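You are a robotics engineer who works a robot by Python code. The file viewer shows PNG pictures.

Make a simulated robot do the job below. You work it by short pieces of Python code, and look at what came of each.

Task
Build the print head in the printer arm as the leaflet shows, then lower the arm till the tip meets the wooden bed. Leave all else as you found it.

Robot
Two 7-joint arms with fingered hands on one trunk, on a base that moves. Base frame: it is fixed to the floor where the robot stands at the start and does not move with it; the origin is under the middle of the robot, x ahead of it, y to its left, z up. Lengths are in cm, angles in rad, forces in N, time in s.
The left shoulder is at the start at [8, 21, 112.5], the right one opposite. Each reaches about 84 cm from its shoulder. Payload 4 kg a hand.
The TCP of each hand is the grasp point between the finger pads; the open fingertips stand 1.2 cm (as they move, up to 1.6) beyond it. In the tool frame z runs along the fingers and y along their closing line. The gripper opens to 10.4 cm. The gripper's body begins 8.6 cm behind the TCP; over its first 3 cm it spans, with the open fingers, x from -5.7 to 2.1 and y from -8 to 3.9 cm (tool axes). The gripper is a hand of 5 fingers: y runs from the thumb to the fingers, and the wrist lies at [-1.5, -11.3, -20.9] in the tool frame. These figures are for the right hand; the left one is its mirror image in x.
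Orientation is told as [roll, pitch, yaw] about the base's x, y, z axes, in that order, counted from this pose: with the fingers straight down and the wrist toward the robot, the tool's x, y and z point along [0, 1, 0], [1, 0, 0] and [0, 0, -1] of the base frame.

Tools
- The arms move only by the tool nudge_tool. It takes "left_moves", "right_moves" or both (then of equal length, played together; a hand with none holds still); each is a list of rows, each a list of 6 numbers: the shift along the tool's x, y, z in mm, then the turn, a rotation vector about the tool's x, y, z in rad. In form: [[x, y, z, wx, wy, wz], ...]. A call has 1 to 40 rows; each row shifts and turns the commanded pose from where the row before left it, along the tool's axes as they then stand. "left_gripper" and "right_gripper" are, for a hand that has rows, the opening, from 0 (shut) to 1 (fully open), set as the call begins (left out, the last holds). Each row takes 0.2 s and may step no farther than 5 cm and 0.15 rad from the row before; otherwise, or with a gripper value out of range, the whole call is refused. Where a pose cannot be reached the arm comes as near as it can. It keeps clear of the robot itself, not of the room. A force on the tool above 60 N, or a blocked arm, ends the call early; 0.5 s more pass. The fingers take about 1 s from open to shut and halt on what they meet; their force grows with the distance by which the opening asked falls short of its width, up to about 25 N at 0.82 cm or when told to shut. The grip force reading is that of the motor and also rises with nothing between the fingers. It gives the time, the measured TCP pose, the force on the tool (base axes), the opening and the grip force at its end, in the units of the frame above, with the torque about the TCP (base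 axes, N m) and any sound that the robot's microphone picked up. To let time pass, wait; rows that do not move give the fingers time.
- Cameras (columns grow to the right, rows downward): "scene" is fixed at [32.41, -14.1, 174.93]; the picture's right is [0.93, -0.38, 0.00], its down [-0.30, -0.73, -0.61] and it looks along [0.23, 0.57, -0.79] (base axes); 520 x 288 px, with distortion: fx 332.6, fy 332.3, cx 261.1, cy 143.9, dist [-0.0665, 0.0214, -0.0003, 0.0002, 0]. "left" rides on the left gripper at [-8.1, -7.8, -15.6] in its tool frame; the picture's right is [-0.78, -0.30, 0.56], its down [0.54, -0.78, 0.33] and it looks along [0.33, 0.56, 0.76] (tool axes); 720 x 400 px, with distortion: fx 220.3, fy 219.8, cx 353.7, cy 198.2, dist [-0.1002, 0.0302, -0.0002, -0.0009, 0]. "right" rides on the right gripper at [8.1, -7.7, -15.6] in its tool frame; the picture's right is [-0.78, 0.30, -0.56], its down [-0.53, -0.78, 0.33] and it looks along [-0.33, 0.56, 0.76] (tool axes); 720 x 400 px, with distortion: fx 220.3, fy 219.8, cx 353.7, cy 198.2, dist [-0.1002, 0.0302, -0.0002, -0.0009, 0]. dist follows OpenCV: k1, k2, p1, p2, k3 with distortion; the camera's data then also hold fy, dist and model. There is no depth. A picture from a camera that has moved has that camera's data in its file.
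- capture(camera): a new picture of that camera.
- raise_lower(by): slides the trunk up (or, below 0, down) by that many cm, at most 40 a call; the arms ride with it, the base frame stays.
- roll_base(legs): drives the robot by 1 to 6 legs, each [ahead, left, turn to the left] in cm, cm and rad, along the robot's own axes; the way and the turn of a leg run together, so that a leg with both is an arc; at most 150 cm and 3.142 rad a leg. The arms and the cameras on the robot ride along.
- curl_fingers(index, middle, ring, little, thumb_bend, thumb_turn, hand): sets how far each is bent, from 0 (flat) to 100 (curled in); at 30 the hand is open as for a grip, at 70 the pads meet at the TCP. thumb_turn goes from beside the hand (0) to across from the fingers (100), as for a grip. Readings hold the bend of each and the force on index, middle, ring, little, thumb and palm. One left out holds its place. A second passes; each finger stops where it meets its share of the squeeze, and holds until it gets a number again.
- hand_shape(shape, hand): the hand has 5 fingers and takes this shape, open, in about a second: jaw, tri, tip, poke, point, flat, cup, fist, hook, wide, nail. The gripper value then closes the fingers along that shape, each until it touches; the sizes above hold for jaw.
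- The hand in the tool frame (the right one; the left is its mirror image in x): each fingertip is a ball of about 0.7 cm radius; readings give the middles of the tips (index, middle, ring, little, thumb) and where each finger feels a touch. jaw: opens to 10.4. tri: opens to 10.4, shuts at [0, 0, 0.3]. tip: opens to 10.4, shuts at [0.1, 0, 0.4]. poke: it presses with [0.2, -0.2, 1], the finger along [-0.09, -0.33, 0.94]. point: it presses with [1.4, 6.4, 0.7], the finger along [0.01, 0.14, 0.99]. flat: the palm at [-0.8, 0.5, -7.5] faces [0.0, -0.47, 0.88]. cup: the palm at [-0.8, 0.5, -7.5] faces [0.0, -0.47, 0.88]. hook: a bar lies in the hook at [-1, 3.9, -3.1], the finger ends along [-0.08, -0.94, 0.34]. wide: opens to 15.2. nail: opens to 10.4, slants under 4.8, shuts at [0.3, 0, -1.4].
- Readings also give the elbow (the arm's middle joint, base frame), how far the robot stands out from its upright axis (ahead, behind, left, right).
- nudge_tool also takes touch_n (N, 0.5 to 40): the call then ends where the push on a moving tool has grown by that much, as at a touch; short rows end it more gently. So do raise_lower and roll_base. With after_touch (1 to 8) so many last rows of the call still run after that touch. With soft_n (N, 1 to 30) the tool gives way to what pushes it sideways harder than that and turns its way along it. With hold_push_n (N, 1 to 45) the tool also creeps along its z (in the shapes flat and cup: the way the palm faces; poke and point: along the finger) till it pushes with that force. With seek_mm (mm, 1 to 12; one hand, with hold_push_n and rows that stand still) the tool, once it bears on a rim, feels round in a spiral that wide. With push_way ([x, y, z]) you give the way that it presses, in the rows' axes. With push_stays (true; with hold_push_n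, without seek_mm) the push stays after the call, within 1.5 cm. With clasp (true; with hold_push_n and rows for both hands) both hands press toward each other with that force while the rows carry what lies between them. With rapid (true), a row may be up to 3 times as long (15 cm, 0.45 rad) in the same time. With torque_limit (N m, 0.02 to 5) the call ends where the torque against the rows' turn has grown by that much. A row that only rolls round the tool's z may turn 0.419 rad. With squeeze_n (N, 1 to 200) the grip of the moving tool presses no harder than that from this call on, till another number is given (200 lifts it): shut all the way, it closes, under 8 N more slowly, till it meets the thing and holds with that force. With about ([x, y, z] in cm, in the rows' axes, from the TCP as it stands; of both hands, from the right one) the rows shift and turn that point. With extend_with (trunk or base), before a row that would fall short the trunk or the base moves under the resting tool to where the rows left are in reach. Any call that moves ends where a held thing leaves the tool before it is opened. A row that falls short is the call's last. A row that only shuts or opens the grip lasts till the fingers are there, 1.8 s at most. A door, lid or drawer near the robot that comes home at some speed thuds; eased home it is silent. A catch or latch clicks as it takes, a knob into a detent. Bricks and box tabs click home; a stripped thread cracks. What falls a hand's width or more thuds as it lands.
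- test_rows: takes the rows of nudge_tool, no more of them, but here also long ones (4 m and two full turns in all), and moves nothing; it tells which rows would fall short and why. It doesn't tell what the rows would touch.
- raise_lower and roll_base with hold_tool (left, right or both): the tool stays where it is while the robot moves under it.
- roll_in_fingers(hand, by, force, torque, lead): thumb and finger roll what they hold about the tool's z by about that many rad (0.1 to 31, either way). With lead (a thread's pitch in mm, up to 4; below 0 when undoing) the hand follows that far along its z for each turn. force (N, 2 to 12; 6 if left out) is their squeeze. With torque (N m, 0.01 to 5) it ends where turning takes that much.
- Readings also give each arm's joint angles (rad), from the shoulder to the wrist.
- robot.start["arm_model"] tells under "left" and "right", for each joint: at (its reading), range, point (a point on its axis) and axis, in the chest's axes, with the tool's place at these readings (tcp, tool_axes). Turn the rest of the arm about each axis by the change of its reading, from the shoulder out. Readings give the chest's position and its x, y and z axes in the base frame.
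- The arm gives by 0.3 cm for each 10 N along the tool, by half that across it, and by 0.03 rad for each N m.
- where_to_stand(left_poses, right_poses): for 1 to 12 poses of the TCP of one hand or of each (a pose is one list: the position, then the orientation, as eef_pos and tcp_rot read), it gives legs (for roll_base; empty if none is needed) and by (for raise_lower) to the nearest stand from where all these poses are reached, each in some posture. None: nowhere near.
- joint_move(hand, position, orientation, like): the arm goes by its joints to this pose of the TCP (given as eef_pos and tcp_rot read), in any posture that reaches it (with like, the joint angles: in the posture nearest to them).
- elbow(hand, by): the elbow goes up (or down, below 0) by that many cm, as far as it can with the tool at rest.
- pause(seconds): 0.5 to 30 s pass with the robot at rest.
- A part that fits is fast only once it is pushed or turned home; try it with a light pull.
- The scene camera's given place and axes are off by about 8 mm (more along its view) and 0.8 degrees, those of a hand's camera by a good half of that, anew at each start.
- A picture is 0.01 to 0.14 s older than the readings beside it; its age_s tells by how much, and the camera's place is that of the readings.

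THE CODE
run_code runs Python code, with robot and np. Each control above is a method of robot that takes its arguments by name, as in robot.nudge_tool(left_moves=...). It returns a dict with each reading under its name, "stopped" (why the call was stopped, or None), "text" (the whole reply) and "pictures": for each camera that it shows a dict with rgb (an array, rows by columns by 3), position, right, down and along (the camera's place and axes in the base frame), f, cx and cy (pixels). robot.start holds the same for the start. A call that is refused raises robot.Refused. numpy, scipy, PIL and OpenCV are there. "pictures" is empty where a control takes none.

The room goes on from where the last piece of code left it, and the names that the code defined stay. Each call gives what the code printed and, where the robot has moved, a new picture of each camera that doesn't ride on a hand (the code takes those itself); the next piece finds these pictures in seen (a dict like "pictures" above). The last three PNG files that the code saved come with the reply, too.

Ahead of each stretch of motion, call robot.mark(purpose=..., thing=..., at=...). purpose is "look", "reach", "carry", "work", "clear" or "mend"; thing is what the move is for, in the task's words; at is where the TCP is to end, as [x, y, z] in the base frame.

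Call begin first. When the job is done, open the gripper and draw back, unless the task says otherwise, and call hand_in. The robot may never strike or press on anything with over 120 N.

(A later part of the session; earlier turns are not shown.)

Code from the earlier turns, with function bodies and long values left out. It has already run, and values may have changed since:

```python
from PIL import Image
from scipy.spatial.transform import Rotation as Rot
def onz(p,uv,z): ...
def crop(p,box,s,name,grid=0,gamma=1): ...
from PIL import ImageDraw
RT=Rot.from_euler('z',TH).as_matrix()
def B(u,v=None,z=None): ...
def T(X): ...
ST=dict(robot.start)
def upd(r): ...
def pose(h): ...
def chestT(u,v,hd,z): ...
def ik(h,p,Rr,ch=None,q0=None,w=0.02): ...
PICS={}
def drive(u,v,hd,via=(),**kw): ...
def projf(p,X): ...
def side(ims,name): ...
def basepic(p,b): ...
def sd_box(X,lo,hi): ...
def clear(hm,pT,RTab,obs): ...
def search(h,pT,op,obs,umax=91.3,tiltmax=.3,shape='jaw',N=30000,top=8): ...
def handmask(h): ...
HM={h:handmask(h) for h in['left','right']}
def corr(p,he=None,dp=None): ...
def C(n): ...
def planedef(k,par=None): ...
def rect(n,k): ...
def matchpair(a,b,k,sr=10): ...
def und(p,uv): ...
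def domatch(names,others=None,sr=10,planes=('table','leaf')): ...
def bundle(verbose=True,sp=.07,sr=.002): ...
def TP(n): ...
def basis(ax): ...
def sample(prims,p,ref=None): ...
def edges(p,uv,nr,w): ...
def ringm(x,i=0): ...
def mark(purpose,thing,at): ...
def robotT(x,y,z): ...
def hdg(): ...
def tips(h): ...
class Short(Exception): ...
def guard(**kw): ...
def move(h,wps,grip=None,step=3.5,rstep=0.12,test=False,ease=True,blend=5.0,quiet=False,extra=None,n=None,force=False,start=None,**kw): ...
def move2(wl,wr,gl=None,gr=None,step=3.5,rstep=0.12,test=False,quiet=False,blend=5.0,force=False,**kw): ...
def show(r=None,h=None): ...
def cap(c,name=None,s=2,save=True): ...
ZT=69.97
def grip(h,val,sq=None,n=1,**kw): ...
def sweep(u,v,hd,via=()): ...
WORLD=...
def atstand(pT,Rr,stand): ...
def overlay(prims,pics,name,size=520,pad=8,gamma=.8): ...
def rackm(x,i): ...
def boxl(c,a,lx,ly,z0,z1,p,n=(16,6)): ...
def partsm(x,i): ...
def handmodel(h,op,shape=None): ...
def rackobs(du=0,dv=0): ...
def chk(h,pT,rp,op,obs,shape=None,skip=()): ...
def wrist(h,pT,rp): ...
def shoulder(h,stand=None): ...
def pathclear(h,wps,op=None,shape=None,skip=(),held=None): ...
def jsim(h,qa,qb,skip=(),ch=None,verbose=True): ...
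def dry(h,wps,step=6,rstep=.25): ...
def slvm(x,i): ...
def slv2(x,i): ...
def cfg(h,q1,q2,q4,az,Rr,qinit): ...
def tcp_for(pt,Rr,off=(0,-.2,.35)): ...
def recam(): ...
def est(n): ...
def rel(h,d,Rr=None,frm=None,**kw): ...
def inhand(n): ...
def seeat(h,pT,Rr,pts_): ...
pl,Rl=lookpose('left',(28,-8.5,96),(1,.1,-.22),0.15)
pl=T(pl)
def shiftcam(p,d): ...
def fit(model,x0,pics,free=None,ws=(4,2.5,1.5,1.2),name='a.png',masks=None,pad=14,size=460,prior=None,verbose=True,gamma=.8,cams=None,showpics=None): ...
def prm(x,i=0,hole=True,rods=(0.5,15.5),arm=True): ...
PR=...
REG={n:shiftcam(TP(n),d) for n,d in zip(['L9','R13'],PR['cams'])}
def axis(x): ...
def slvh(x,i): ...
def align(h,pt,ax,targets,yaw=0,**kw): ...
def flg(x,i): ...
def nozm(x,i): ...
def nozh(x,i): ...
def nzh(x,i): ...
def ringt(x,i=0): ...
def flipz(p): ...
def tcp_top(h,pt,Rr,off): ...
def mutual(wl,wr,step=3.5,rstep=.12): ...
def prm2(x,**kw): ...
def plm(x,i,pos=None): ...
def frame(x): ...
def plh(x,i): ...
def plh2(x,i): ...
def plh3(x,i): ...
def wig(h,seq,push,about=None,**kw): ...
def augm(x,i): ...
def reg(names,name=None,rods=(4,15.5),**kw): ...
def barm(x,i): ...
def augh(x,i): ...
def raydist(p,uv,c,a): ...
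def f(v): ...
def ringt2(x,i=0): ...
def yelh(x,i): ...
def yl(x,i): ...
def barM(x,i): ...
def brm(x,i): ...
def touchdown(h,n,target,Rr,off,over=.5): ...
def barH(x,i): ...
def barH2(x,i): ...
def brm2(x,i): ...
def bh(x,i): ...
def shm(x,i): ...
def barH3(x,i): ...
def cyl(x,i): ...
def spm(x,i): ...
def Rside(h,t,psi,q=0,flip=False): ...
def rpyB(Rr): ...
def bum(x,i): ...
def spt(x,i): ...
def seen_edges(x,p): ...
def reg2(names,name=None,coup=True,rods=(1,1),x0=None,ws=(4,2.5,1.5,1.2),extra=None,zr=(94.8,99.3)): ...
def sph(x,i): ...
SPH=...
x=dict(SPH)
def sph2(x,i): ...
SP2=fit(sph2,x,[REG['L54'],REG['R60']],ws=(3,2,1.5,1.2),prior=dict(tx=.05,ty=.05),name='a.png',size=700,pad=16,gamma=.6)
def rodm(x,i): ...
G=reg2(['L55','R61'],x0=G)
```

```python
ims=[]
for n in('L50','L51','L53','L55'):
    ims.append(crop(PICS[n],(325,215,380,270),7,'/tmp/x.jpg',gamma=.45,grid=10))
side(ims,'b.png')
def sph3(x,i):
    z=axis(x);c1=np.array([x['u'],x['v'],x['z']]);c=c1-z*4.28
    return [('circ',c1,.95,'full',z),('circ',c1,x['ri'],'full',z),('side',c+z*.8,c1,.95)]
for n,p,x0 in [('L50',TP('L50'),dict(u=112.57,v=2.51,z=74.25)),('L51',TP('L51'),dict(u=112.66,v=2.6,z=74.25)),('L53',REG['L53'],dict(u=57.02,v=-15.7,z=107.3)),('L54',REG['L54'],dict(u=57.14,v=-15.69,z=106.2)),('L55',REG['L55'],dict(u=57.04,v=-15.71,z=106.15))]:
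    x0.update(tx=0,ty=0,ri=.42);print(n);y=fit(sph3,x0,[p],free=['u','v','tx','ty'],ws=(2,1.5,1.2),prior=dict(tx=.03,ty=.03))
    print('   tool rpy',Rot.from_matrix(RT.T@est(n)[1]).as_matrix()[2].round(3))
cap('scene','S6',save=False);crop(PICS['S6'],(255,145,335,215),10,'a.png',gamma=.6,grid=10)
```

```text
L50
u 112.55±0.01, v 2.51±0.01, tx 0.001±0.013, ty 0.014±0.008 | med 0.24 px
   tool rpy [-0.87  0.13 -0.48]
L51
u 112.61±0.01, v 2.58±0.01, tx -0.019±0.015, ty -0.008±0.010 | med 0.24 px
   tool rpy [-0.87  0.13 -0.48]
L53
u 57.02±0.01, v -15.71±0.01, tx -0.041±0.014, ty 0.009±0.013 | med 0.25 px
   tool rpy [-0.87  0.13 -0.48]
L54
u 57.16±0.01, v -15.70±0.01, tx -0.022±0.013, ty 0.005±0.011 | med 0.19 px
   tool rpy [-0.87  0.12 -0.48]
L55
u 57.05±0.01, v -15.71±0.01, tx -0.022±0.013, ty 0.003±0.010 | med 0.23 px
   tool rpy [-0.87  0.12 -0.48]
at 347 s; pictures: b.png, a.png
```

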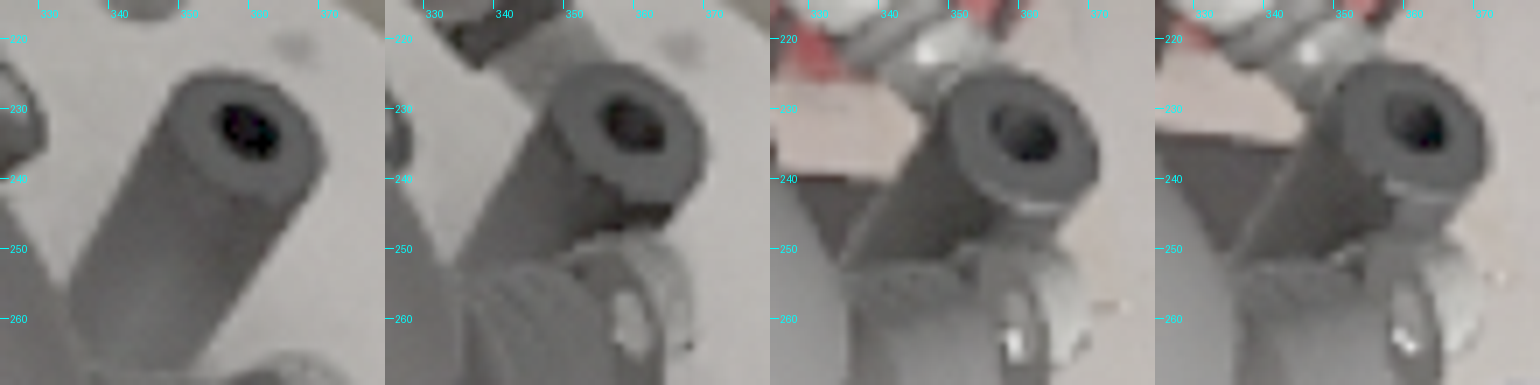

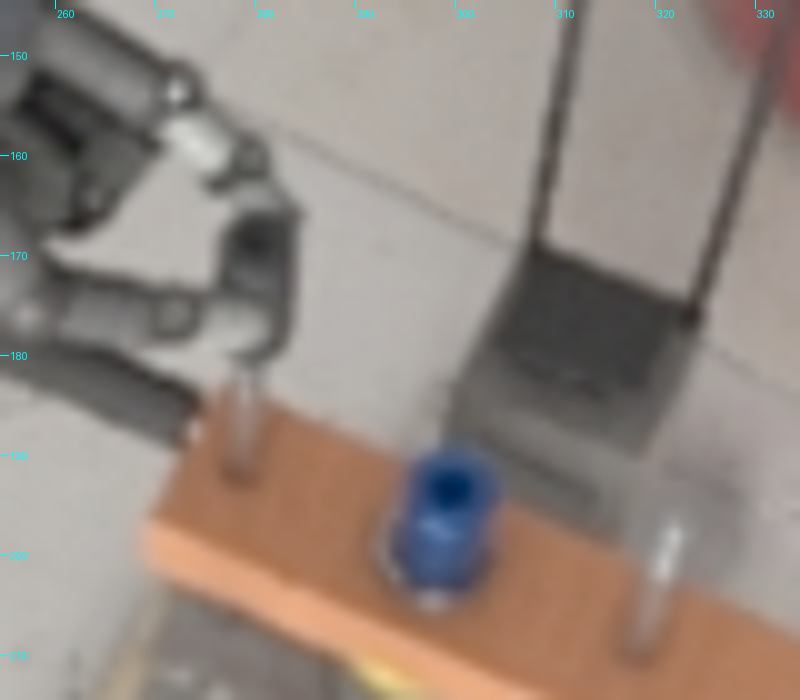

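```python
S=TP('S6')
def m(x,i): 
    return prm(PR,hole=False,rods=None,arm=False)+seen_edges(G,S)+[('circ',(57.11,-21.49,98.23),1.17,'far'),('circ',(57.11,-21.49,98.23),.61,'full'),('side',(57.11,-21.49,95.2),(57.11,-21.49,98.23),1.17)]
y=fit(m,{},[S],free=[],ws=(2,1.2,1),cams=(.15,.002),name='b.png',size=700);S2=shiftcam(S,y['cams'][0])
def st(x,i):
    c1=np.array([x['u'],x['v'],106.15]);return [('circ',c1,.95,(1.2,2.4)),('circ',c1,.95,(3.9,5.0)),('circ',c1,.43,'full')]
fit(st,dict(u=57.05,v=-15.7),[S2],ws=(1.2,1),name='a.png',size=600,gamma=.5)
print(onz(S2,(279.8,168.6),106.15),onz(S2,(299.4,193.3),98.23))
fit(lambda x,i:[('side',(x['u'],x['v'],95),(x['u'],x['v'],99.2),.395),('side',(x['u2'],x['v2'],95),(x['u2'],x['v2'],99.2),.395)],dict(u=57.11,v=-15.66,u2=57.13,v2=-27.22),[REG['L55'],REG['R61'],REG['L40'],REG['R56'],REG['L53']],ws=(1.5,1.2),masks='hand')
```

```text
| med 0.23 px
  cam offsets [[0.0, -0.07, 0.11, 0.23, 0.44, 0.21]]
u 57.00±0.04, v -15.66±0.03 | med 0.15 px
[ 57.03 -15.46 106.15] [ 57.26 -21.39  98.23]
u 57.03±0.52, v -15.69±0.35, u2 57.12±0.01, v2 -27.27±0.01 | med 0.19 px
at 347 s; pictures: b.png
```

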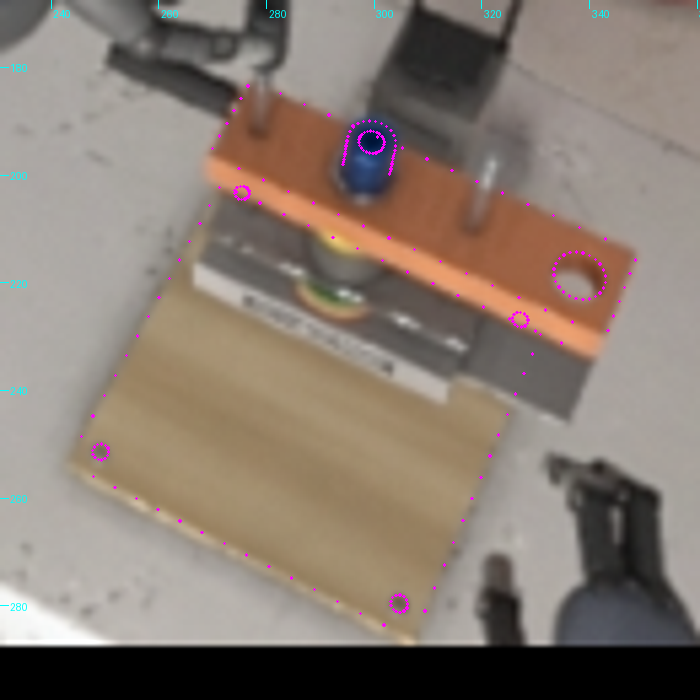

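```python
dirv=np.array([.8,.5])
seq=[(*(dirv*s+[-.015,.02]),0) for s in [0,-.03,-.06,-.09,-.12,-.15,-.18,-.2,-.2,-.17,-.14,-.14]]
r=wig('left',seq,1.5)
cap('left','L56',save=False);cap('right','R62',save=False)
side([crop(PICS['R62'],(140,20,240,120),7,'/tmp/x.jpg',gamma=.6,grid=20),crop(PICS['L56'],(310,190,410,290),7,'/tmp/x.jpg',gamma=.6,grid=20)],'a.png')
```

```text
left [ 56.85 -15.36 104.62] rpy [-1.066, -0.122, 0.198] F [-0.6  0.1  0.1] open 0.96 ff [6.5, 0.0, 0.0, 0.0, 6.7, 0.0] q [0.74, 0.6, -0.77, 2.22, -0.15, -1.52, 1.64] elb [43. 17. 87.]
 t 349.5 base [ 4.78 15.44] -1.013 chest z 112.17
   left_touch : [[-0.11, 0.78, 0.5], None, None, None, [0.0, -1.01, 0.24]]
   stops so far : 1
  sank 0.66 moment [-0.04, 0.03, 0.0]
at 350 s; pictures: scene, a.png
```

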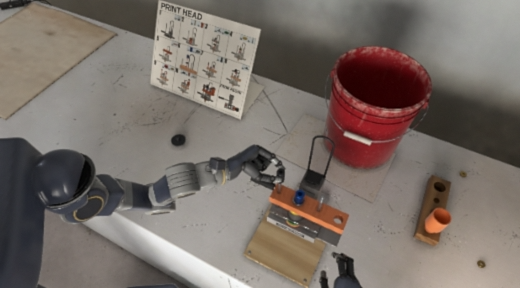

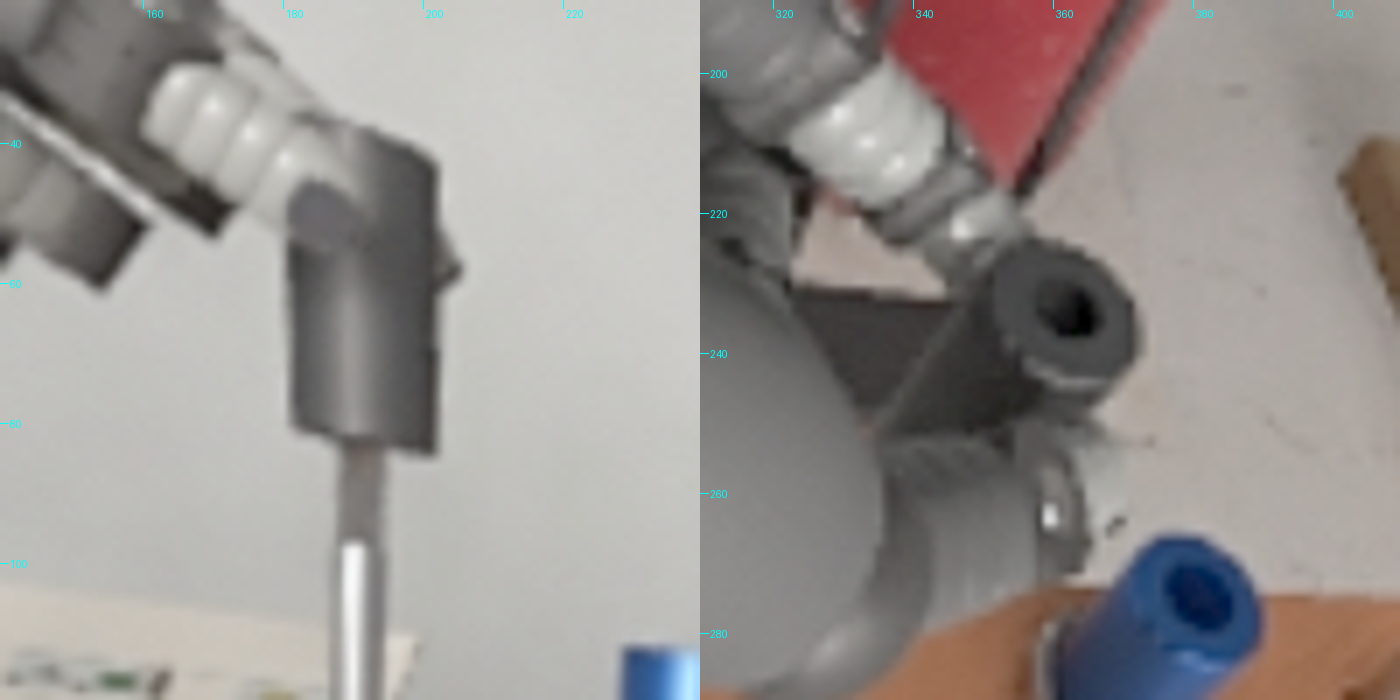

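```python
r=rel('left',[[.02,.05,-.5],[.02,.05,-7.0]],step=.6,touch_n=3,soft_n=1.5,ease=False)
cap('left','L57',save=False);cap('right','R63',save=False)
side([crop(PICS['R63'],(120,40,260,180),5,'/tmp/x.jpg',gamma=.6,grid=20),crop(PICS['L57'],(290,170,430,310),5,'/tmp/x.jpg',gamma=.6,grid=20)],'a.png')
```

```text
STOPPED: stopped in row 5 (left hand): the force on the tool changed by as much as was asked; the commanded pose now lies on the row's line, as far along as the tool got
left [ 56.83 -15.31 103.07] rpy [-1.066, -0.122, 0.198] F [0.3 0.1 0.1] open 1.28 ff [7.3, 0.1, 0.0, 0.0, 7.3, 0.0] q [0.77, 0.51, -0.79, 2.22, -0.19, -1.45, 1.63] elb [41. 18. 85.]
 t 351.0 base [ 4.78 15.44] -1.013 chest z 112.17
   left_touch : [[-0.09, 0.88, 0.56], None, None, None, [-0.08, -1.06, 0.31]]
   stops so far : 1
   stopped in row 5 (left hand) : the force on the tool changed by as much as was asked; the commanded pose now lies on the row's line, as far along as the tool got
at 351 s; pictures: scene, a.png
```

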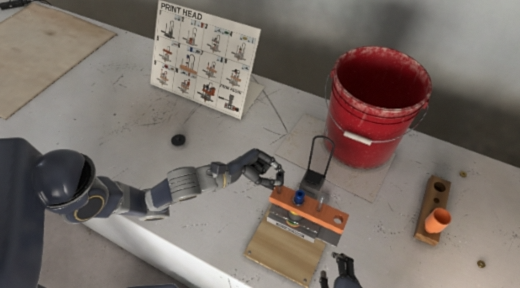

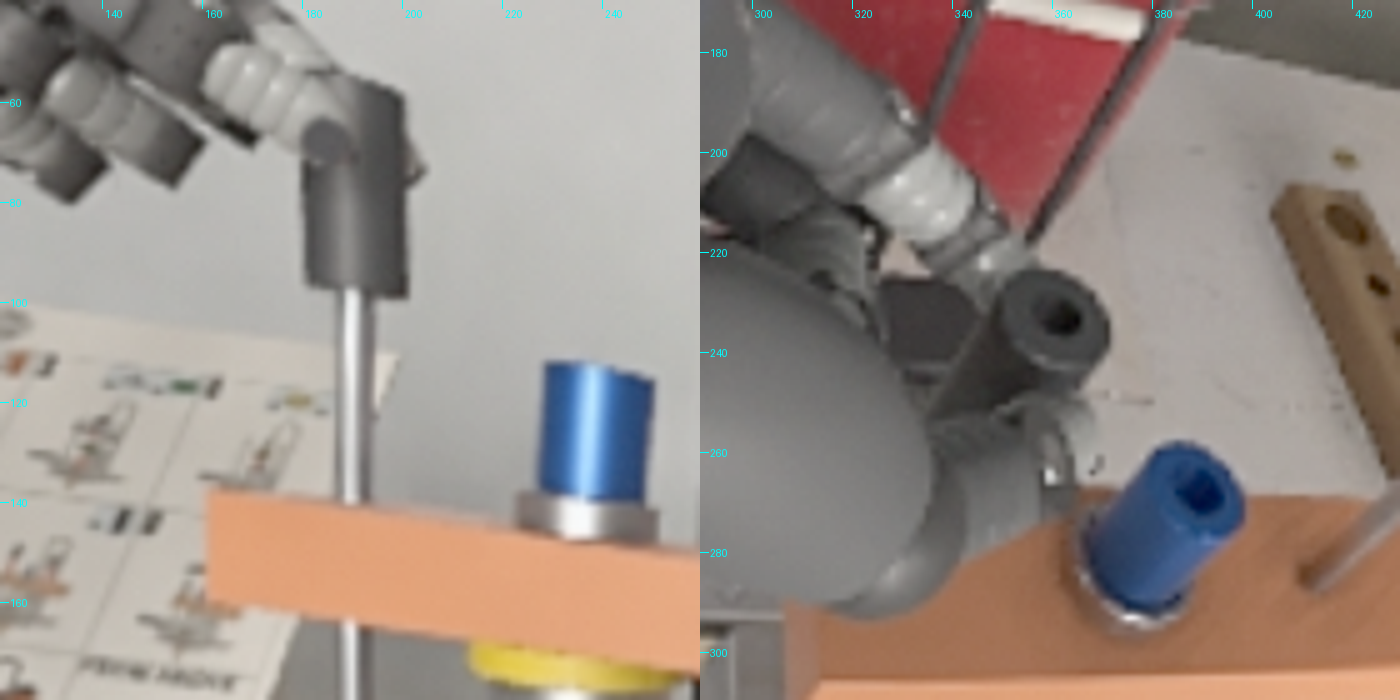

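```python
seq=[(-.03,.05,0),(-.05,.09,0),(0,.12,0),(.06,.1,0),(.1,.05,0),(.08,0,0),(.02,.04,0),(-.06,0,0),(-.08,.05,0),(0,.06,0)]
r=wig('left',seq,1.5)
cap('right','R64',save=False)
crop(PICS['R64'],(140,40,240,140),7,'a.png',gamma=.6,grid=20)
```

```text
left [ 56.9  -15.12 102.47] rpy [-1.068, -0.122, 0.197] F [ 2.2 -1.7  1.4] open 1.28 ff [8.0, 0.0, 0.0, 0.0, 6.4, 0.0] q [0.78, 0.49, -0.8, 2.22, -0.2, -1.43, 1.62] elb [40. 18. 85.]
 t 353.3 base [ 4.78 15.44] -1.013 chest z 112.17
   left_touch : [[-0.12, 0.94, 0.52], None, None, None, [0.08, -1.0, 0.27]]
   stops so far : 1
  sank 0.60 moment [0.02, 0.0, 0.02]
at 353 s; pictures: scene, a.png
```

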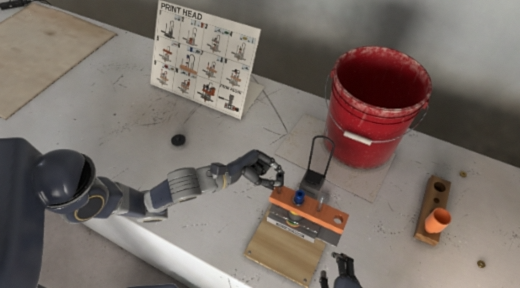

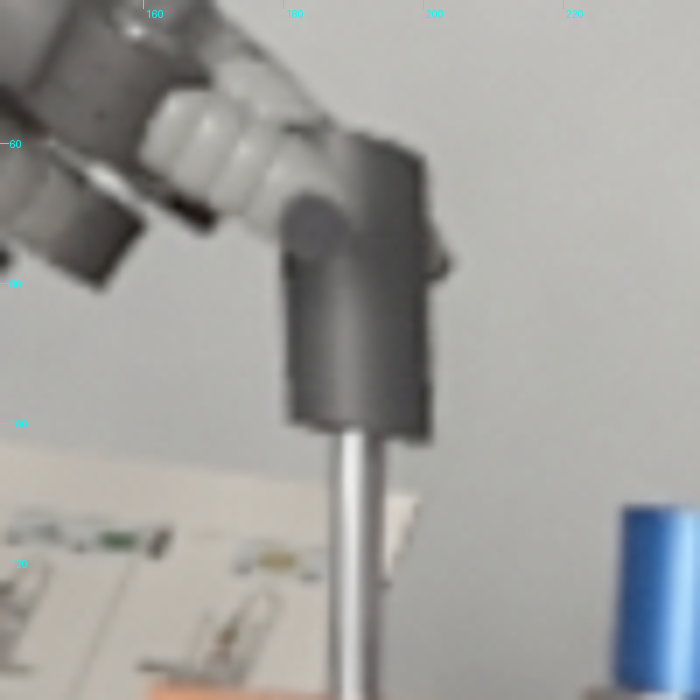

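```python
r=rel('left',[[.07,-.15,-.4],[.07,-.15,-4.9]],step=.55,touch_n=4,soft_n=1.5,ease=False)
cap('left','L58',save=False);cap('right','R65',save=False)
side([crop(PICS['R65'],(120,50,260,190),5,'/tmp/x.jpg',gamma=.6,grid=20),crop(PICS['L58'],(290,170,430,310),5,'/tmp/x.jpg',gamma=.6,grid=20)],'a.png')
```

```text
STOPPED: stopped in row 9 (left hand): the force on the tool changed by as much as was asked; the commanded pose now lies on the row's line, as far along as the tool got
left [ 56.93 -15.4   97.88] rpy [-1.068, -0.122, 0.197] F [ 0.5 -0.5  1.3] open 1.28 ff [8.2, 0.1, 0.0, 0.1, 7.1, 0.0] q [0.84, 0.27, -0.84, 2.18, -0.3, -1.2, 1.58] elb [34. 20. 83.]
 t 356.0 base [ 4.78 15.44] -1.013 chest z 112.19
   left_touch : [[-0.13, 0.9, 0.45], None, None, None, [-0.09, -1.05, 0.28]]
   stops so far : 1
   stopped in row 9 (left hand) : the force on the tool changed by as much as was asked; the commanded pose now lies on the row's line, as far along as the tool got
at 356 s; pictures: scene, a.png
```

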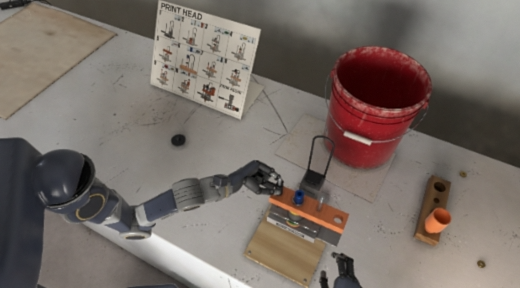

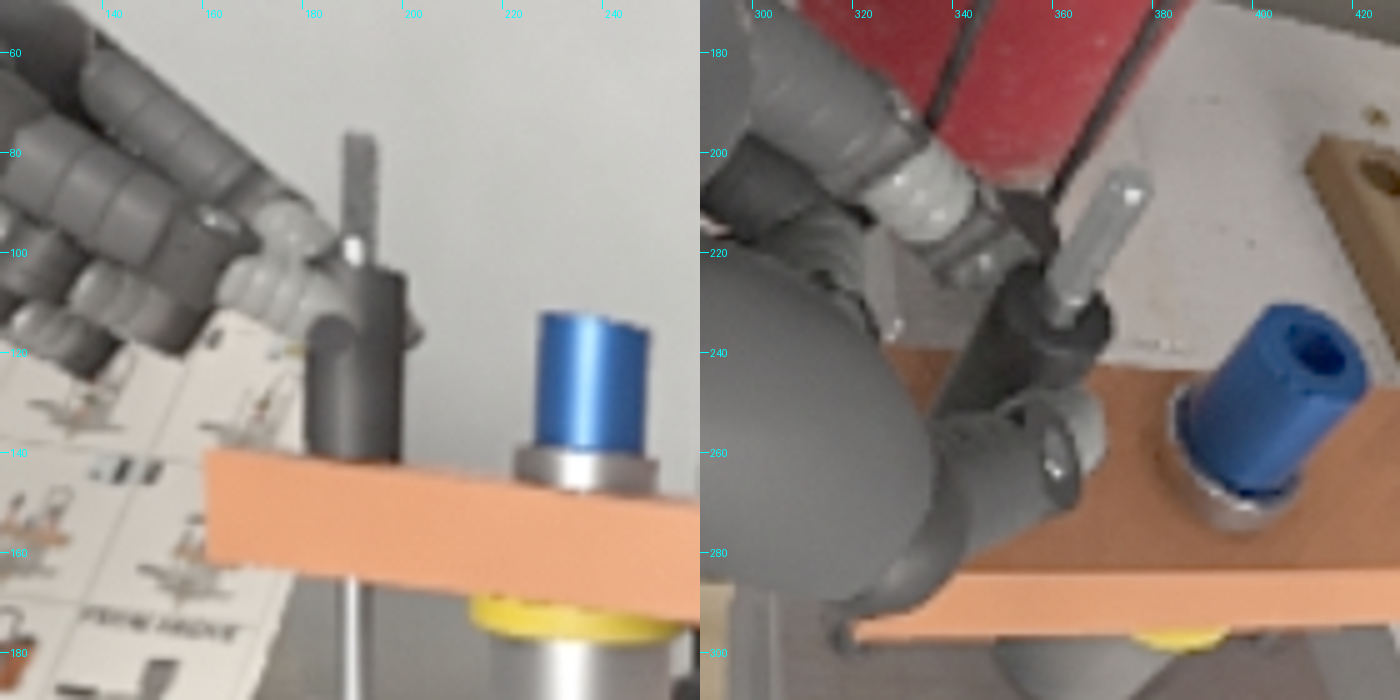

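```python
def views(c0,rad,k=6,size=250,gamma=.7,names=None,last=False):
    c0=np.array(c0,float);out=[]
    for n,p in PICS.items():
        if n.startswith('LF') or (names and n not in names): continue
        try: q=TP(n)
        except Exception: continue
        d=c0-q['position'];L=np.linalg.norm(d)
        if d@q['along']<=0.4*L: continue
        uv=projf(q,c0[None])[0];H,W=p['rgb'].shape[:2]
        if not(4<uv[0]<W-4 and 4<uv[1]<H-4): continue
        if n[0]!='S' and not HM[p['cam']][int(uv[1]),int(uv[0])]: continue
        s=np.linalg.norm(projf(q,(c0+.1*q['down'])[None])[0]-uv)*10
        out.append((-s,n,uv,q['position']))
    out.sort(key=lambda t:t[0]);sel=[]
    for o in out:
        if all(np.linalg.norm(o[3]-s[3])>7 for s in sel): sel.append(o)
    ims=[]
    for s,n,uv,_ in sel[:k]:
        hw=int(max(8,-s*rad));im=crop(PICS[n],(int(uv[0])-hw,int(uv[1])-hw,int(uv[0])+hw,int(uv[1])+hw),size/(2*hw),'/tmp/x.jpg',gamma=gamma,grid=10 if hw<25 else 20);ImageDraw.Draw(im).text((size-40,size-14),n,fill=(255,255,0));ims.append(im)
    return ims,[o[1] for o in sel[:k]]
def sheet(rows,name):
    W=max(sum(i.width for i in r) for r in rows);H=sum(max(i.height for i in r) for r in rows if r);S=Image.new('RGB',(W,H));y=0
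    for r in rows:
        if not r: continue
        x=0
        for i in r: S.paste(i,(x,y));x+=i.width
        y+=max(i.height for i in r)
    S.save(name)
rows=[]
for nm,c,rad in [('sp',(55,-95.5,72),6),('motor',(105,-109,78),14),('nut2',(97,-100.4,70.5),5),('w1',(108.5,-69.2,70),5)]:
    ims,ns=views(c,rad);rows.append(ims);print(nm,ns)
sheet(rows,'a.png');rows=[]
for nm,c,rad in [('w2',(75.7,-79,70),4),('nut1',(51.3,-61.4,70.5),4),('knob',(60,-85,71),5)]:
    ims,ns=views(c,rad);rows.append(ims);print(nm,ns)
sheet(rows,'b.png')
```

```text
sp ['R22', 'L58', 'L54', 'R39', 'R2', 'R0']
motor ['R4', 'L11', 'L58', 'L54', 'L32', 'R0']
nut2 ['R8', 'R4', 'L11', 'L58', 'L54', 'L32']
w1 ['R42', 'R7', 'R40', 'R8', 'L35', 'L41']
w2 ['R22', 'R40', 'L35', 'R8', 'R5', 'L11']
nut1 ['R5', 'L41', 'R14', 'L0', 'L58', 'R38']
knob ['R21', 'L58', 'R13', 'L54', 'R36', 'R2']
at 356 s; pictures: a.png, b.png
```

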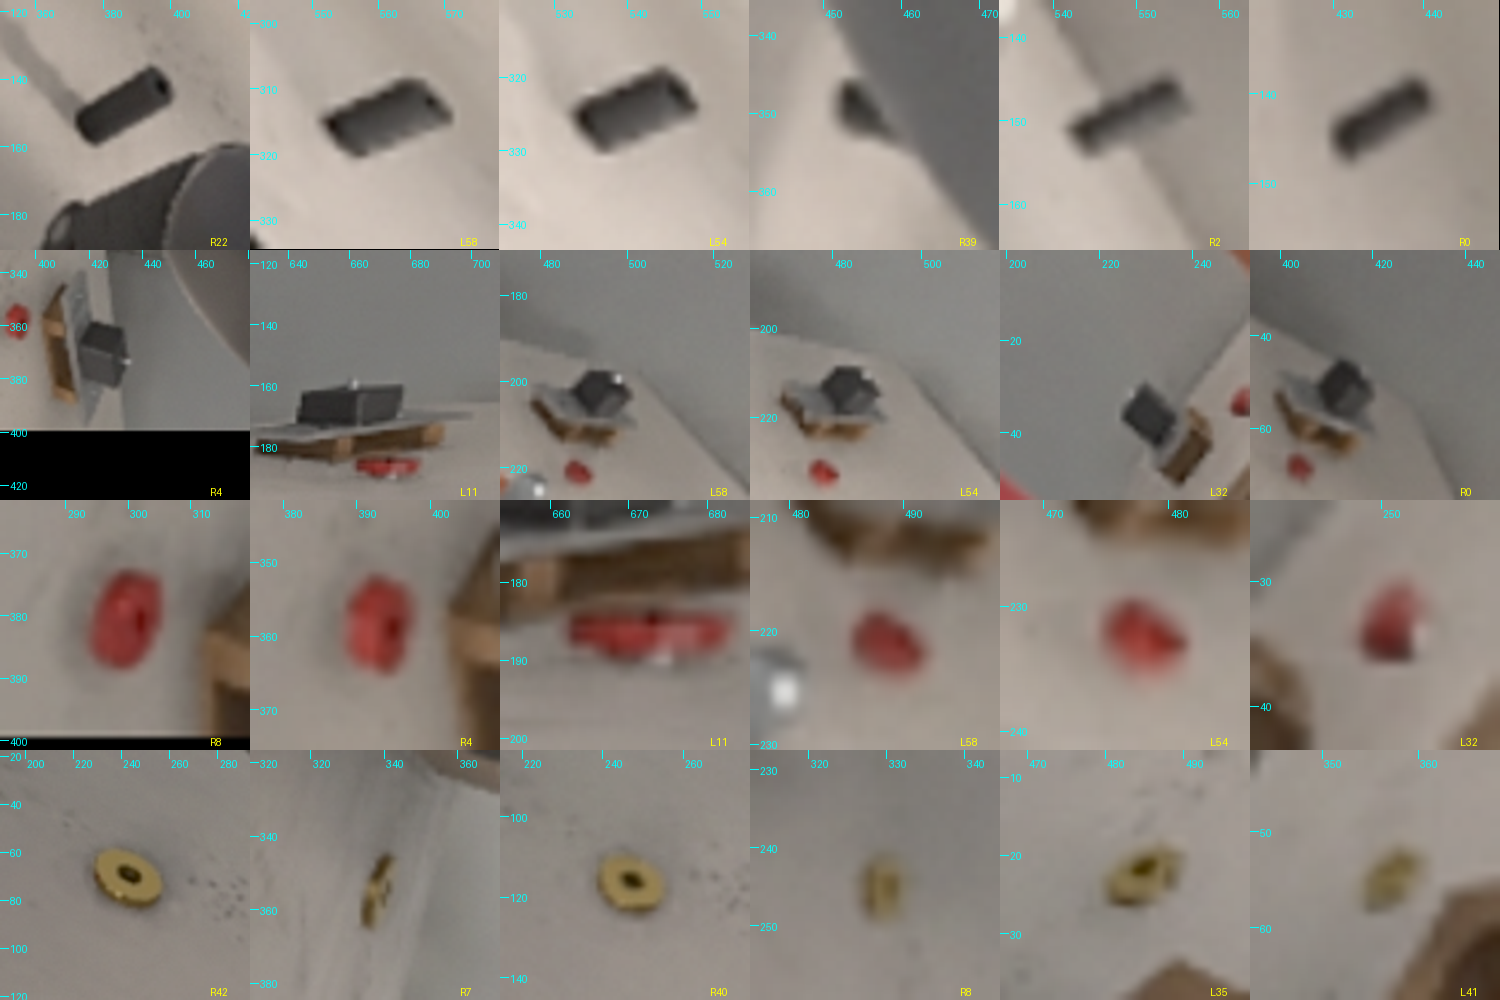

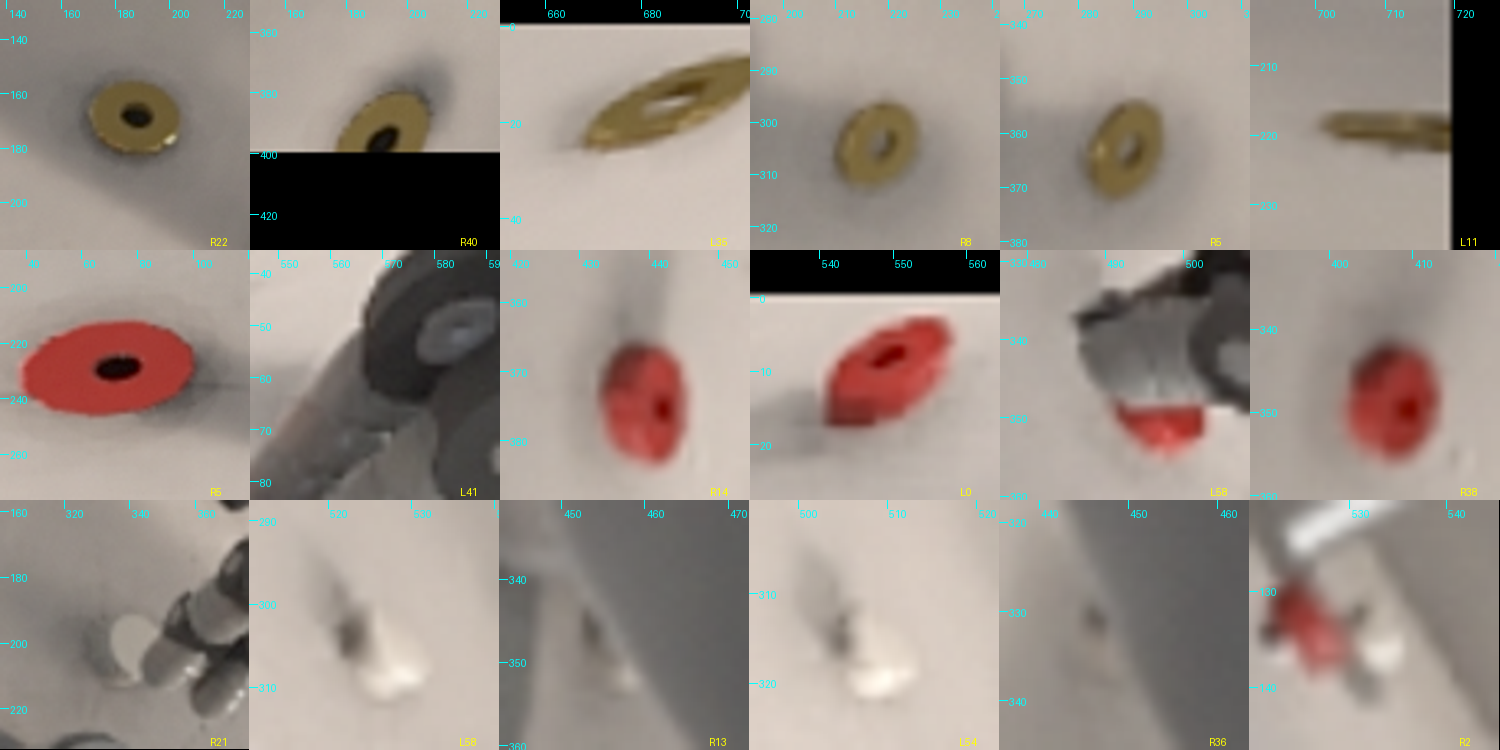

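```python
kw=dict(ws=(4,2.5,1.5,1.2),cams=(.1,.003),size=200,pad=5)
SPn=fit(spm,dict(u=55,v=-95.5,h=4.28,r=.95),['R22','L58','L54','R2','R0'],free=['u','v'],name='a.png',**kw)
def wm(x,i):
    c1=(x['u'],x['v'],ZT+x['h']);return [('circ',c1,x['r'],'far'),('circ',c1,x['ri'],'full'),('circ',(x['u'],x['v'],ZT),x['r'],'near')]
W1=fit(wm,dict(u=108.5,v=-69.2,h=.4,r=1.4,ri=.45),['R42','R40','R7','L35'],name='b.png',**kw)
W2=fit(wm,dict(u=75.7,v=-79,h=.4,r=1.4,ri=.45),['R22','R8','R5'],name='c.png',**kw)
def nm_(x,i):
    c1=(x['u'],x['v'],ZT+x['h']);return [('circ',c1,x['r'],'far'),('circ',c1,x['ri'],'full'),('circ',(x['u'],x['v'],ZT+x['h0']),x['r'],'near')]
N1=fit(nm_,dict(u=51.3,v=-61.4,h=1.6,h0=.6,r=1.5,ri=.4),['R5','R14','L0','R38'],name='d.png',**kw)
N2=fit(nm_,dict(N1,u=97,v=-100.4),['R8','R4','L58','L54'],free=['u','v'],name='e.png',**kw)
sheet([[Image.open(n+'.png').copy()] for n in 'abcde'],'f.png')
```

```text
u 55.68±0.09, v -96.22±0.13 | med 0.12 px
  cam offsets [[-0.01, -0.0, -0.02, 0.21, -0.19, -0.07], [0.03, 0.0, -0.01, 1.27, -0.96, 2.53], [0.0, 0.0, -0.0, 0.31, -0.2, 0.03], [-0.01, -0.0, -0.01, 0.67, 0.26, -1.02], [-0.02, 0.0, 0.01, -0.52, 0.42, -1.2]]
u 108.52±0.10, v -69.33±0.06, h 0.12±0.02, r 1.12±0.01, ri 0.37±0.01 | med 0.19 px
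  cam offsets [[-0.01, -0.07, -0.06, -1.26, 1.16, -1.05], [0.0, -0.01, 0.02, -0.03, -0.53, -0.16], [0.01, 0.1, 0.02, 0.63, -0.35, 2.94], [-0.0, -0.02, 0.01, -1.27, -0.51, -1.19]]
u 75.60±0.07, v -79.37±0.07, h 0.11±0.04, r 1.25±0.01, ri 0.31±0.01 | med 0.17 px
  cam offsets [[-0.02, 0.0, -0.01, 0.19, 0.44, -0.15], [0.01, -0.01, 0.01, -0.51, -0.54, -0.18], [0.01, 0.01, 0.0, 0.48, -0.19, 0.4]]
u 51.05±0.07, v -61.16±0.10, h 1.71±0.13, h0 0.72±0.13, r 1.37±0.01, ri 0.34±0.01 | med 0.16 px
  cam offsets [[-0.04, 0.01, -0.04, 0.02, 1.04, 0.03], [0.04, 0.01, 0.01, -0.25, -0.93, 1.58], [-0.01, -0.02, 0.03, -2.31, 0.41, -0.93], [0.02, 0.01, 0.01, -0.38, -0.64, 0.88]]
u 96.33±0.17, v -99.86±0.17 | med 0.29 px
  cam offsets [[0.02, 0.05, -0.02, 1.75, 0.07, 2.28], [0.0, -0.03, 0.05, -2.65, -2.29, -1.39], [-0.0, 0.0, -0.0, 0.02, 0.02, -0.04], [-0.02, -0.01, 0.01, -1.46, 0.22, -2.05]]
at 356 s; pictures: d.png, e.png, f.png
```

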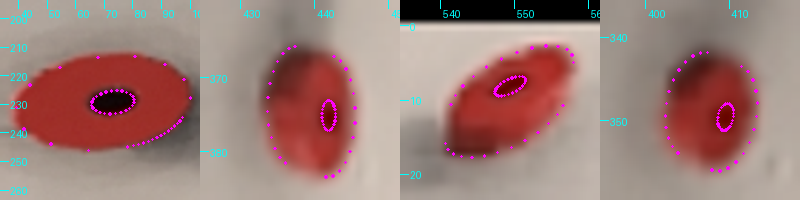

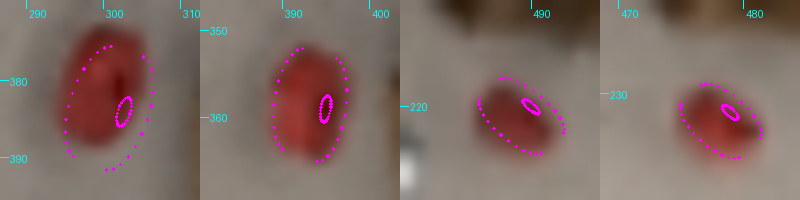

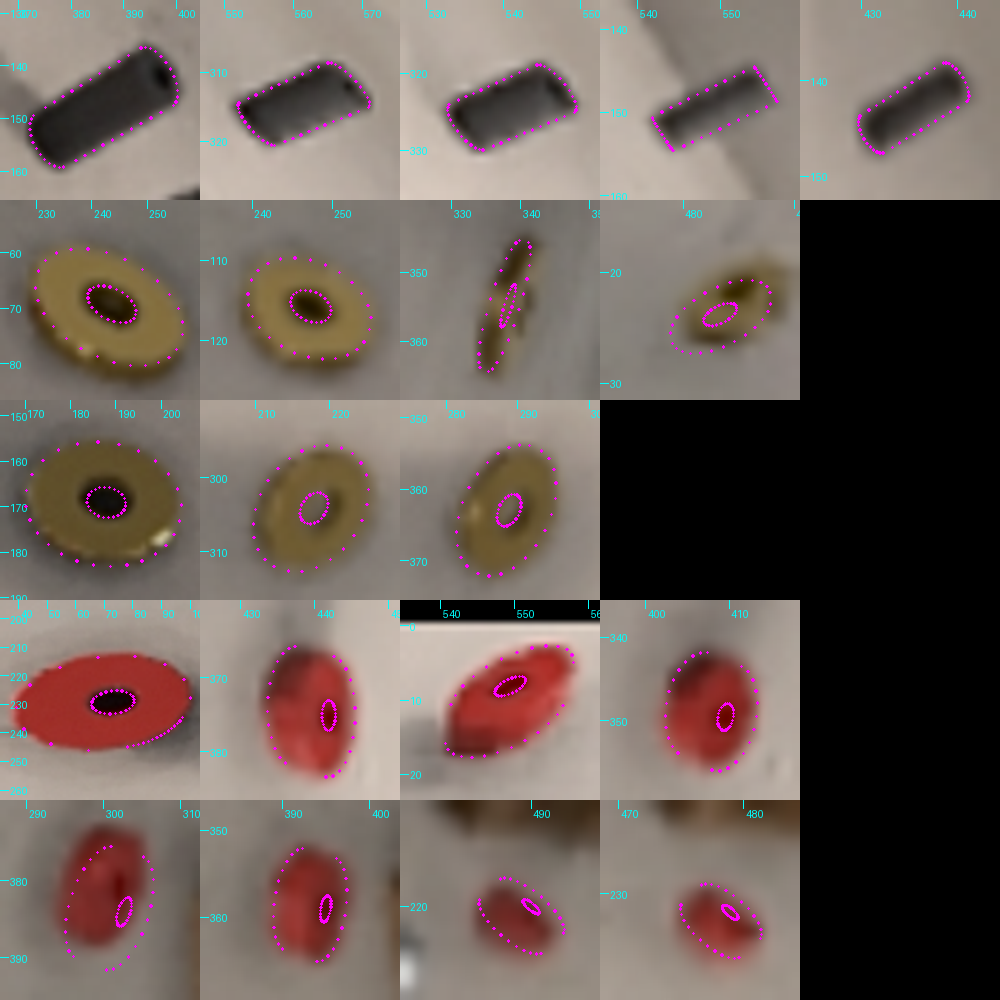

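```python
WORLD['spL']=('c',(57.1,-15.66),.95,94.3,98.6);WORLD['sp2']=('c',(55.68,-96.22),.95,70,74.3);WORLD['knob']=('c',(60,-85),1.6,70,72.5)
WORLD['nut1']=('c',(51.05,-61.16),1.4,70,71.7);WORLD['nut2']=('c',(96.5,-100),1.4,70,71.7);WORLD['motor']=('b',(99,-117,70),(111,-101,80))
SA=(5.0,-58.6,1.05);chA=chestT(*SA,112.4)
print(pl,Rot.from_matrix(RT.T@Rl).as_euler('xyz'))
Rk=Rside('right',1.15,1.57-.4);Rq=Rside('right',1.15,1.57+.35)
offR=np.array([.1,-.15,.38])
pk=tcp_for((55.68,-96.22,73.5),Rk,offR);pq=tcp_for((57.13,-27.22,97.8),Rq,offR)
print(chk('right',pk,Rk,4.5,WORLD,'tip'),chk('right',pq,Rq,3.5,WORLD,'tip'))
qr=np.array(ST['right_joint angles']);print(qr)
for p,Rr in[(pk+[0,0,10],Rk),(pk,Rk),(pq,Rq),(pq+[0,0,9],Rq)]: print(ik('right',B(p),Rr,ch=chA,q0=[-1.3,1,.8,1.8,-.8,-1.5,-.5]))
for dz in(0,22): print(ik('left',B(np.array(pl)+[0,0,dz]),Rl,ch=chA,q0=[.4,1.2,-1.8,.6,0,-1.4,1.5]))
pa,Ra_=atstand(pk+[0,0,11],Rk,SA);print(pa)
pb,Rb_=atstand(np.array(pl)+[0,0,24],Rl,SA);print(pb)
print(dry('right',[((30,-50,92),Rot.from_matrix([pose('right')[1],Ra_]).mean([.7,.3]).as_matrix()),((0,-40,88),Rot.from_matrix([pose('right')[1],Ra_]).mean([.3,.7]).as_matrix()),(pa,Ra_)]))
```

```text
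[45.44 -6.18 88.61] [2.27 0.5  1.4 ]
{'table': 2.9, 'sp2': 1.2} {'rodR': 1.2, 'bar': 2.8}
[-0.43  1.27  1.84  0.6  -0.03 -1.42 -1.47]
(array([-0.49, -0.69,  2.56,  1.44,  1.03, -1.57, -0.27]), np.float64(7.239364340055394e-05), array([ 25.53, -79.98,  88.08]), array([  41.41, -101.2 ,  102.29]))
(array([-0.47, -0.55,  2.51,  1.27,  0.99, -1.38, -0.49]), np.float64(8.241956552654366e-05), array([ 25.33, -76.59,  85.97]), array([  41.41, -101.21,   92.29]))
(array([-0.57,  1.27,  1.17,  1.89, -0.77, -1.57, -0.23]), np.float64(1.640997901328569e-05), array([ 24.11, -34.  , 102.95]), array([ 50.09, -40.59, 116.59]))
(array([-0.51,  1.51,  1.  ,  1.8 , -0.99, -1.7 , -0.21]), np.float64(2.3432832479137195e-05), array([ 25.99, -32.47, 109.54]), array([ 50.09, -40.59, 125.59]))
(array([ 0.13,  1.21, -1.64,  0.47,  0.12,  0.91,  1.66]), np.float64(0.0001415200884584314), array([ -0.21, -14.72, 102.08]), array([23.09,  1.41, 92.05]))
(array([ 0.01,  1.22, -0.34,  0.8 ,  1.62, -1.06, -0.57]), np.float64(0.00012579803396454346), array([  3.76, -17.15, 100.41]), array([ 23.09,   1.4 , 114.05]))
[-52.59 -11.34  84.81]
[ 31.87 -44.97 112.61]
(20, 'every row is in reach')
at 356 s; pictures: scene
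```

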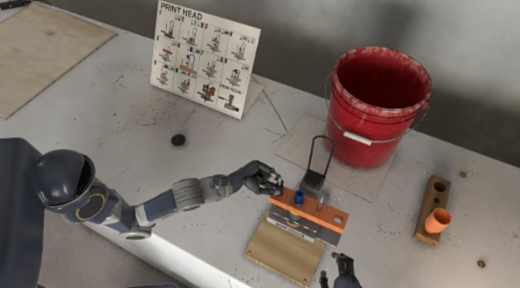

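```python
S1=(4.0,-54,.4);ch1=chestT(*S1,112.4)
Rk=Rside('right',1.15,1.57-.5);pk=tcp_for((55.68,-96.22,73.5),Rk,offR)
Rq=Rside('right',1.15,1.57+.45);pq=tcp_for((57.13,-27.22,97.8),Rq,offR)
for p,Rr in[(pk+[0,0,10],Rk),(pk,Rk),(pq,Rq),(pq+[0,0,9],Rq)]: print(ik('right',B(p),Rr,ch=ch1,q0=[-1.3,1,.8,1.8,-.8,-1.5,-.5]))
for dz in(0,23): print(ik('left',B(np.array(pl)+[0,0,dz]),Rl,ch=ch1,q0=[.8,.6,-.8,1.8,0,-1,1.5]))
pa,Ra_=atstand(pk+[0,0,11],Rk,S1);pb,Rb_=atstand(np.array(pl)+[0,0,23],Rl,S1);print(pa,pb)
pL,RLn=pose('left');pL=T(pL);pR,RRn=pose('right');pR=T(pR)
wl=[(pL+[-.3,1,8.5],RLn),(pb,Rb_)]
wr=[((22,-52,88),Rot.from_matrix([RRn,Ra_]).mean([.6,.4]).as_matrix()),(pa,Ra_)]
pathclear('left',wl,op=3.8,shape='tip',skip=('spL',));pathclear('right',wr)
print(dry('left',wl),dry('right',wr));move2(wl,wr,test=True)
print('turn',Rot.from_matrix(RLn.T@Rb_).magnitude(),Rot.from_matrix(RRn.T@Ra_).magnitude())
```

```text
(array([ 0.48,  1.01,  1.42,  1.65, -0.25, -1.74, -0.86]), np.float64(5.096472407089394e-05), array([ 44.71, -70.56,  96.1 ]), array([ 40.98, -99.76, 102.29]))
(array([ 0.46,  0.79,  1.49,  1.48, -0.03, -1.52, -0.89]), np.float64(5.688410395517758e-05), array([ 40.71, -69.71,  91.15]), array([ 40.98, -99.76,  92.29]))
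(array([-0.94,  1.3 ,  1.07,  1.39, -0.65, -1.45, -0.12]), np.float64(2.1034539049184008e-05), array([ 24.33, -42.12, 103.65]), array([ 51.46, -41.23, 116.59]))
(array([-0.89,  1.5 ,  0.97,  1.3 , -0.77, -1.58, -0.06]), np.float64(3.138182758689635e-05), array([ 26.16, -41.33, 109.32]), array([ 51.46, -41.23, 125.59]))
(array([ 0.84,  0.41, -0.3 ,  1.38,  1.55, -1.16, -0.84]), np.float64(0.00012834186928702623), array([  5.84, -21.93,  84.19]), array([23.09,  1.4 , 92.05]))
(array([ 0.84,  0.86, -0.29,  1.6 ,  1.42, -1.23, -0.14]), np.float64(9.249373641832503e-05), array([  9.62, -11.36,  91.4 ]), array([ 23.09,   1.41, 115.05]))
[-29.07 -42.29  84.81] [ 58.52 -17.96 111.61]
clearance (cm, at share of path): {'rodL': (1.4, 0.1)}
clearance (cm, at share of path): {}
(7, 'every row is in reach') (14, 'every row is in reach')
25 every row is in reach
left fingertips at the last pose, as now bent (base frame): [[57.0, 23.8, 112.3], [54.9, 29.7, 114.4], [55.7, 31.3, 113.8], [56.4, 32.3, 113.4], [55.0, 24.8, 110.5]]
right fingertips at the last pose, as now bent (base frame): [[7.5, -53.3, 84.8], [6.1, -53.9, 84.1], [1.0, -52.0, 88.9], [-0.2, -52.3, 89.0], [4.6, -48.1, 84.5]]
turn 1.2880940503802016 1.8242234910877226
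at 356 s; pictures: scene
```

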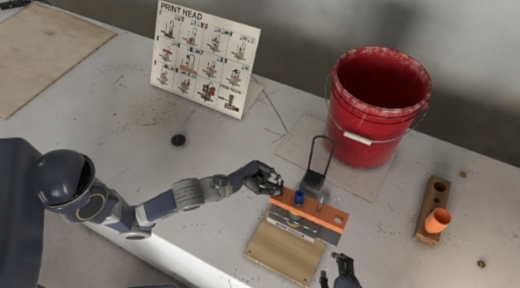

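```python
mark('clear','far black spacer',pb)
r=rel('left',[[0,0,.05]],grip=.37,n=3,quiet=True);print(ST['left_opening'])
mark('reach','near black spacer',pk)
r=move2(wl,wr,step=4.2,rstep=.14)
print(sweep(*S1))
```

```text
3.93
left [ 58.56 -17.84 111.55] rpy [-0.702, -0.747, -1.075] F [ 0.7 -0.9  0. ] open 3.93 ff [0.0, 0.0, 0.0, 0.1, 0.0, 0.0] q [1.09, 0.94, -0.64, 1.64, 1.62, -1.03, -0.11] elb [51. 23. 93.]
right [-29.   -42.11  84.66] rpy [0.422, 0.005, -1.91] F [ 0.1 -0.1  0.5] open 4.41 ff [0.1, 0.0, 0.0, 0.1, 0.1, 0.0] q [0.49, 1.22, 1.57, 1.66, -0.47, -1.72, -1.04] elb [ -5. -31. 102.]
 t 363.2 base [ 4.78 15.44] -1.013 chest z 112.05
   stops so far : 1
base u range -8.4..4.8 {'rodL': 6.9, 'cable': 10.4, 'coup': 11.2, 'spL': 10.2, 'sp2': 9.1}
(np.float64(6.937246227431092), np.float64(4.782844342870516))
at 363 s; pictures: scene
```

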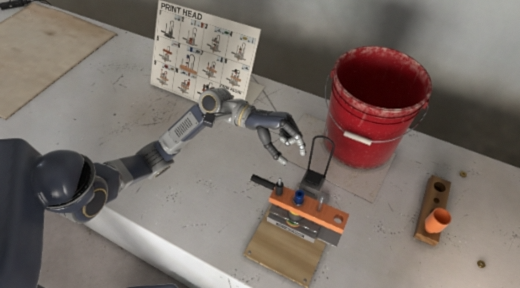

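```python
r=drive(*S1)
if not r['stopped']:
    r=upd(robot.hand_shape(shape='tip',hand='right'))
    cap('right','R66')
```

```text
left [ 45.9   -5.72 111.52] rpy [-0.704, -0.744, 0.332] F [ 0.7 -0.2 -0.2] open 3.93 ff [0.0, 0.0, 0.0, 0.0, 0.0, 0.0] q [1.09, 0.95, -0.64, 1.64, 1.62, -1.03, -0.11] elb [ 5. -7. 93.]
right [ 55.74 -96.05  84.68] rpy [0.42, 0.005, -0.504] F [-0.1  0.2 -0.6] open 4.41 ff [0.1, 0.1, 0.1, 0.1, 0.0, 0.0] q [0.49, 1.22, 1.57, 1.66, -0.47, -1.72, -1.04] elb [ 48. -70. 102.]
 t 367.6 base [  4.68 -53.34] 0.396 chest z 112.06
   stops so far : 1
   cut short : leg 1
at 369 s; pictures: scene, R66.png
```

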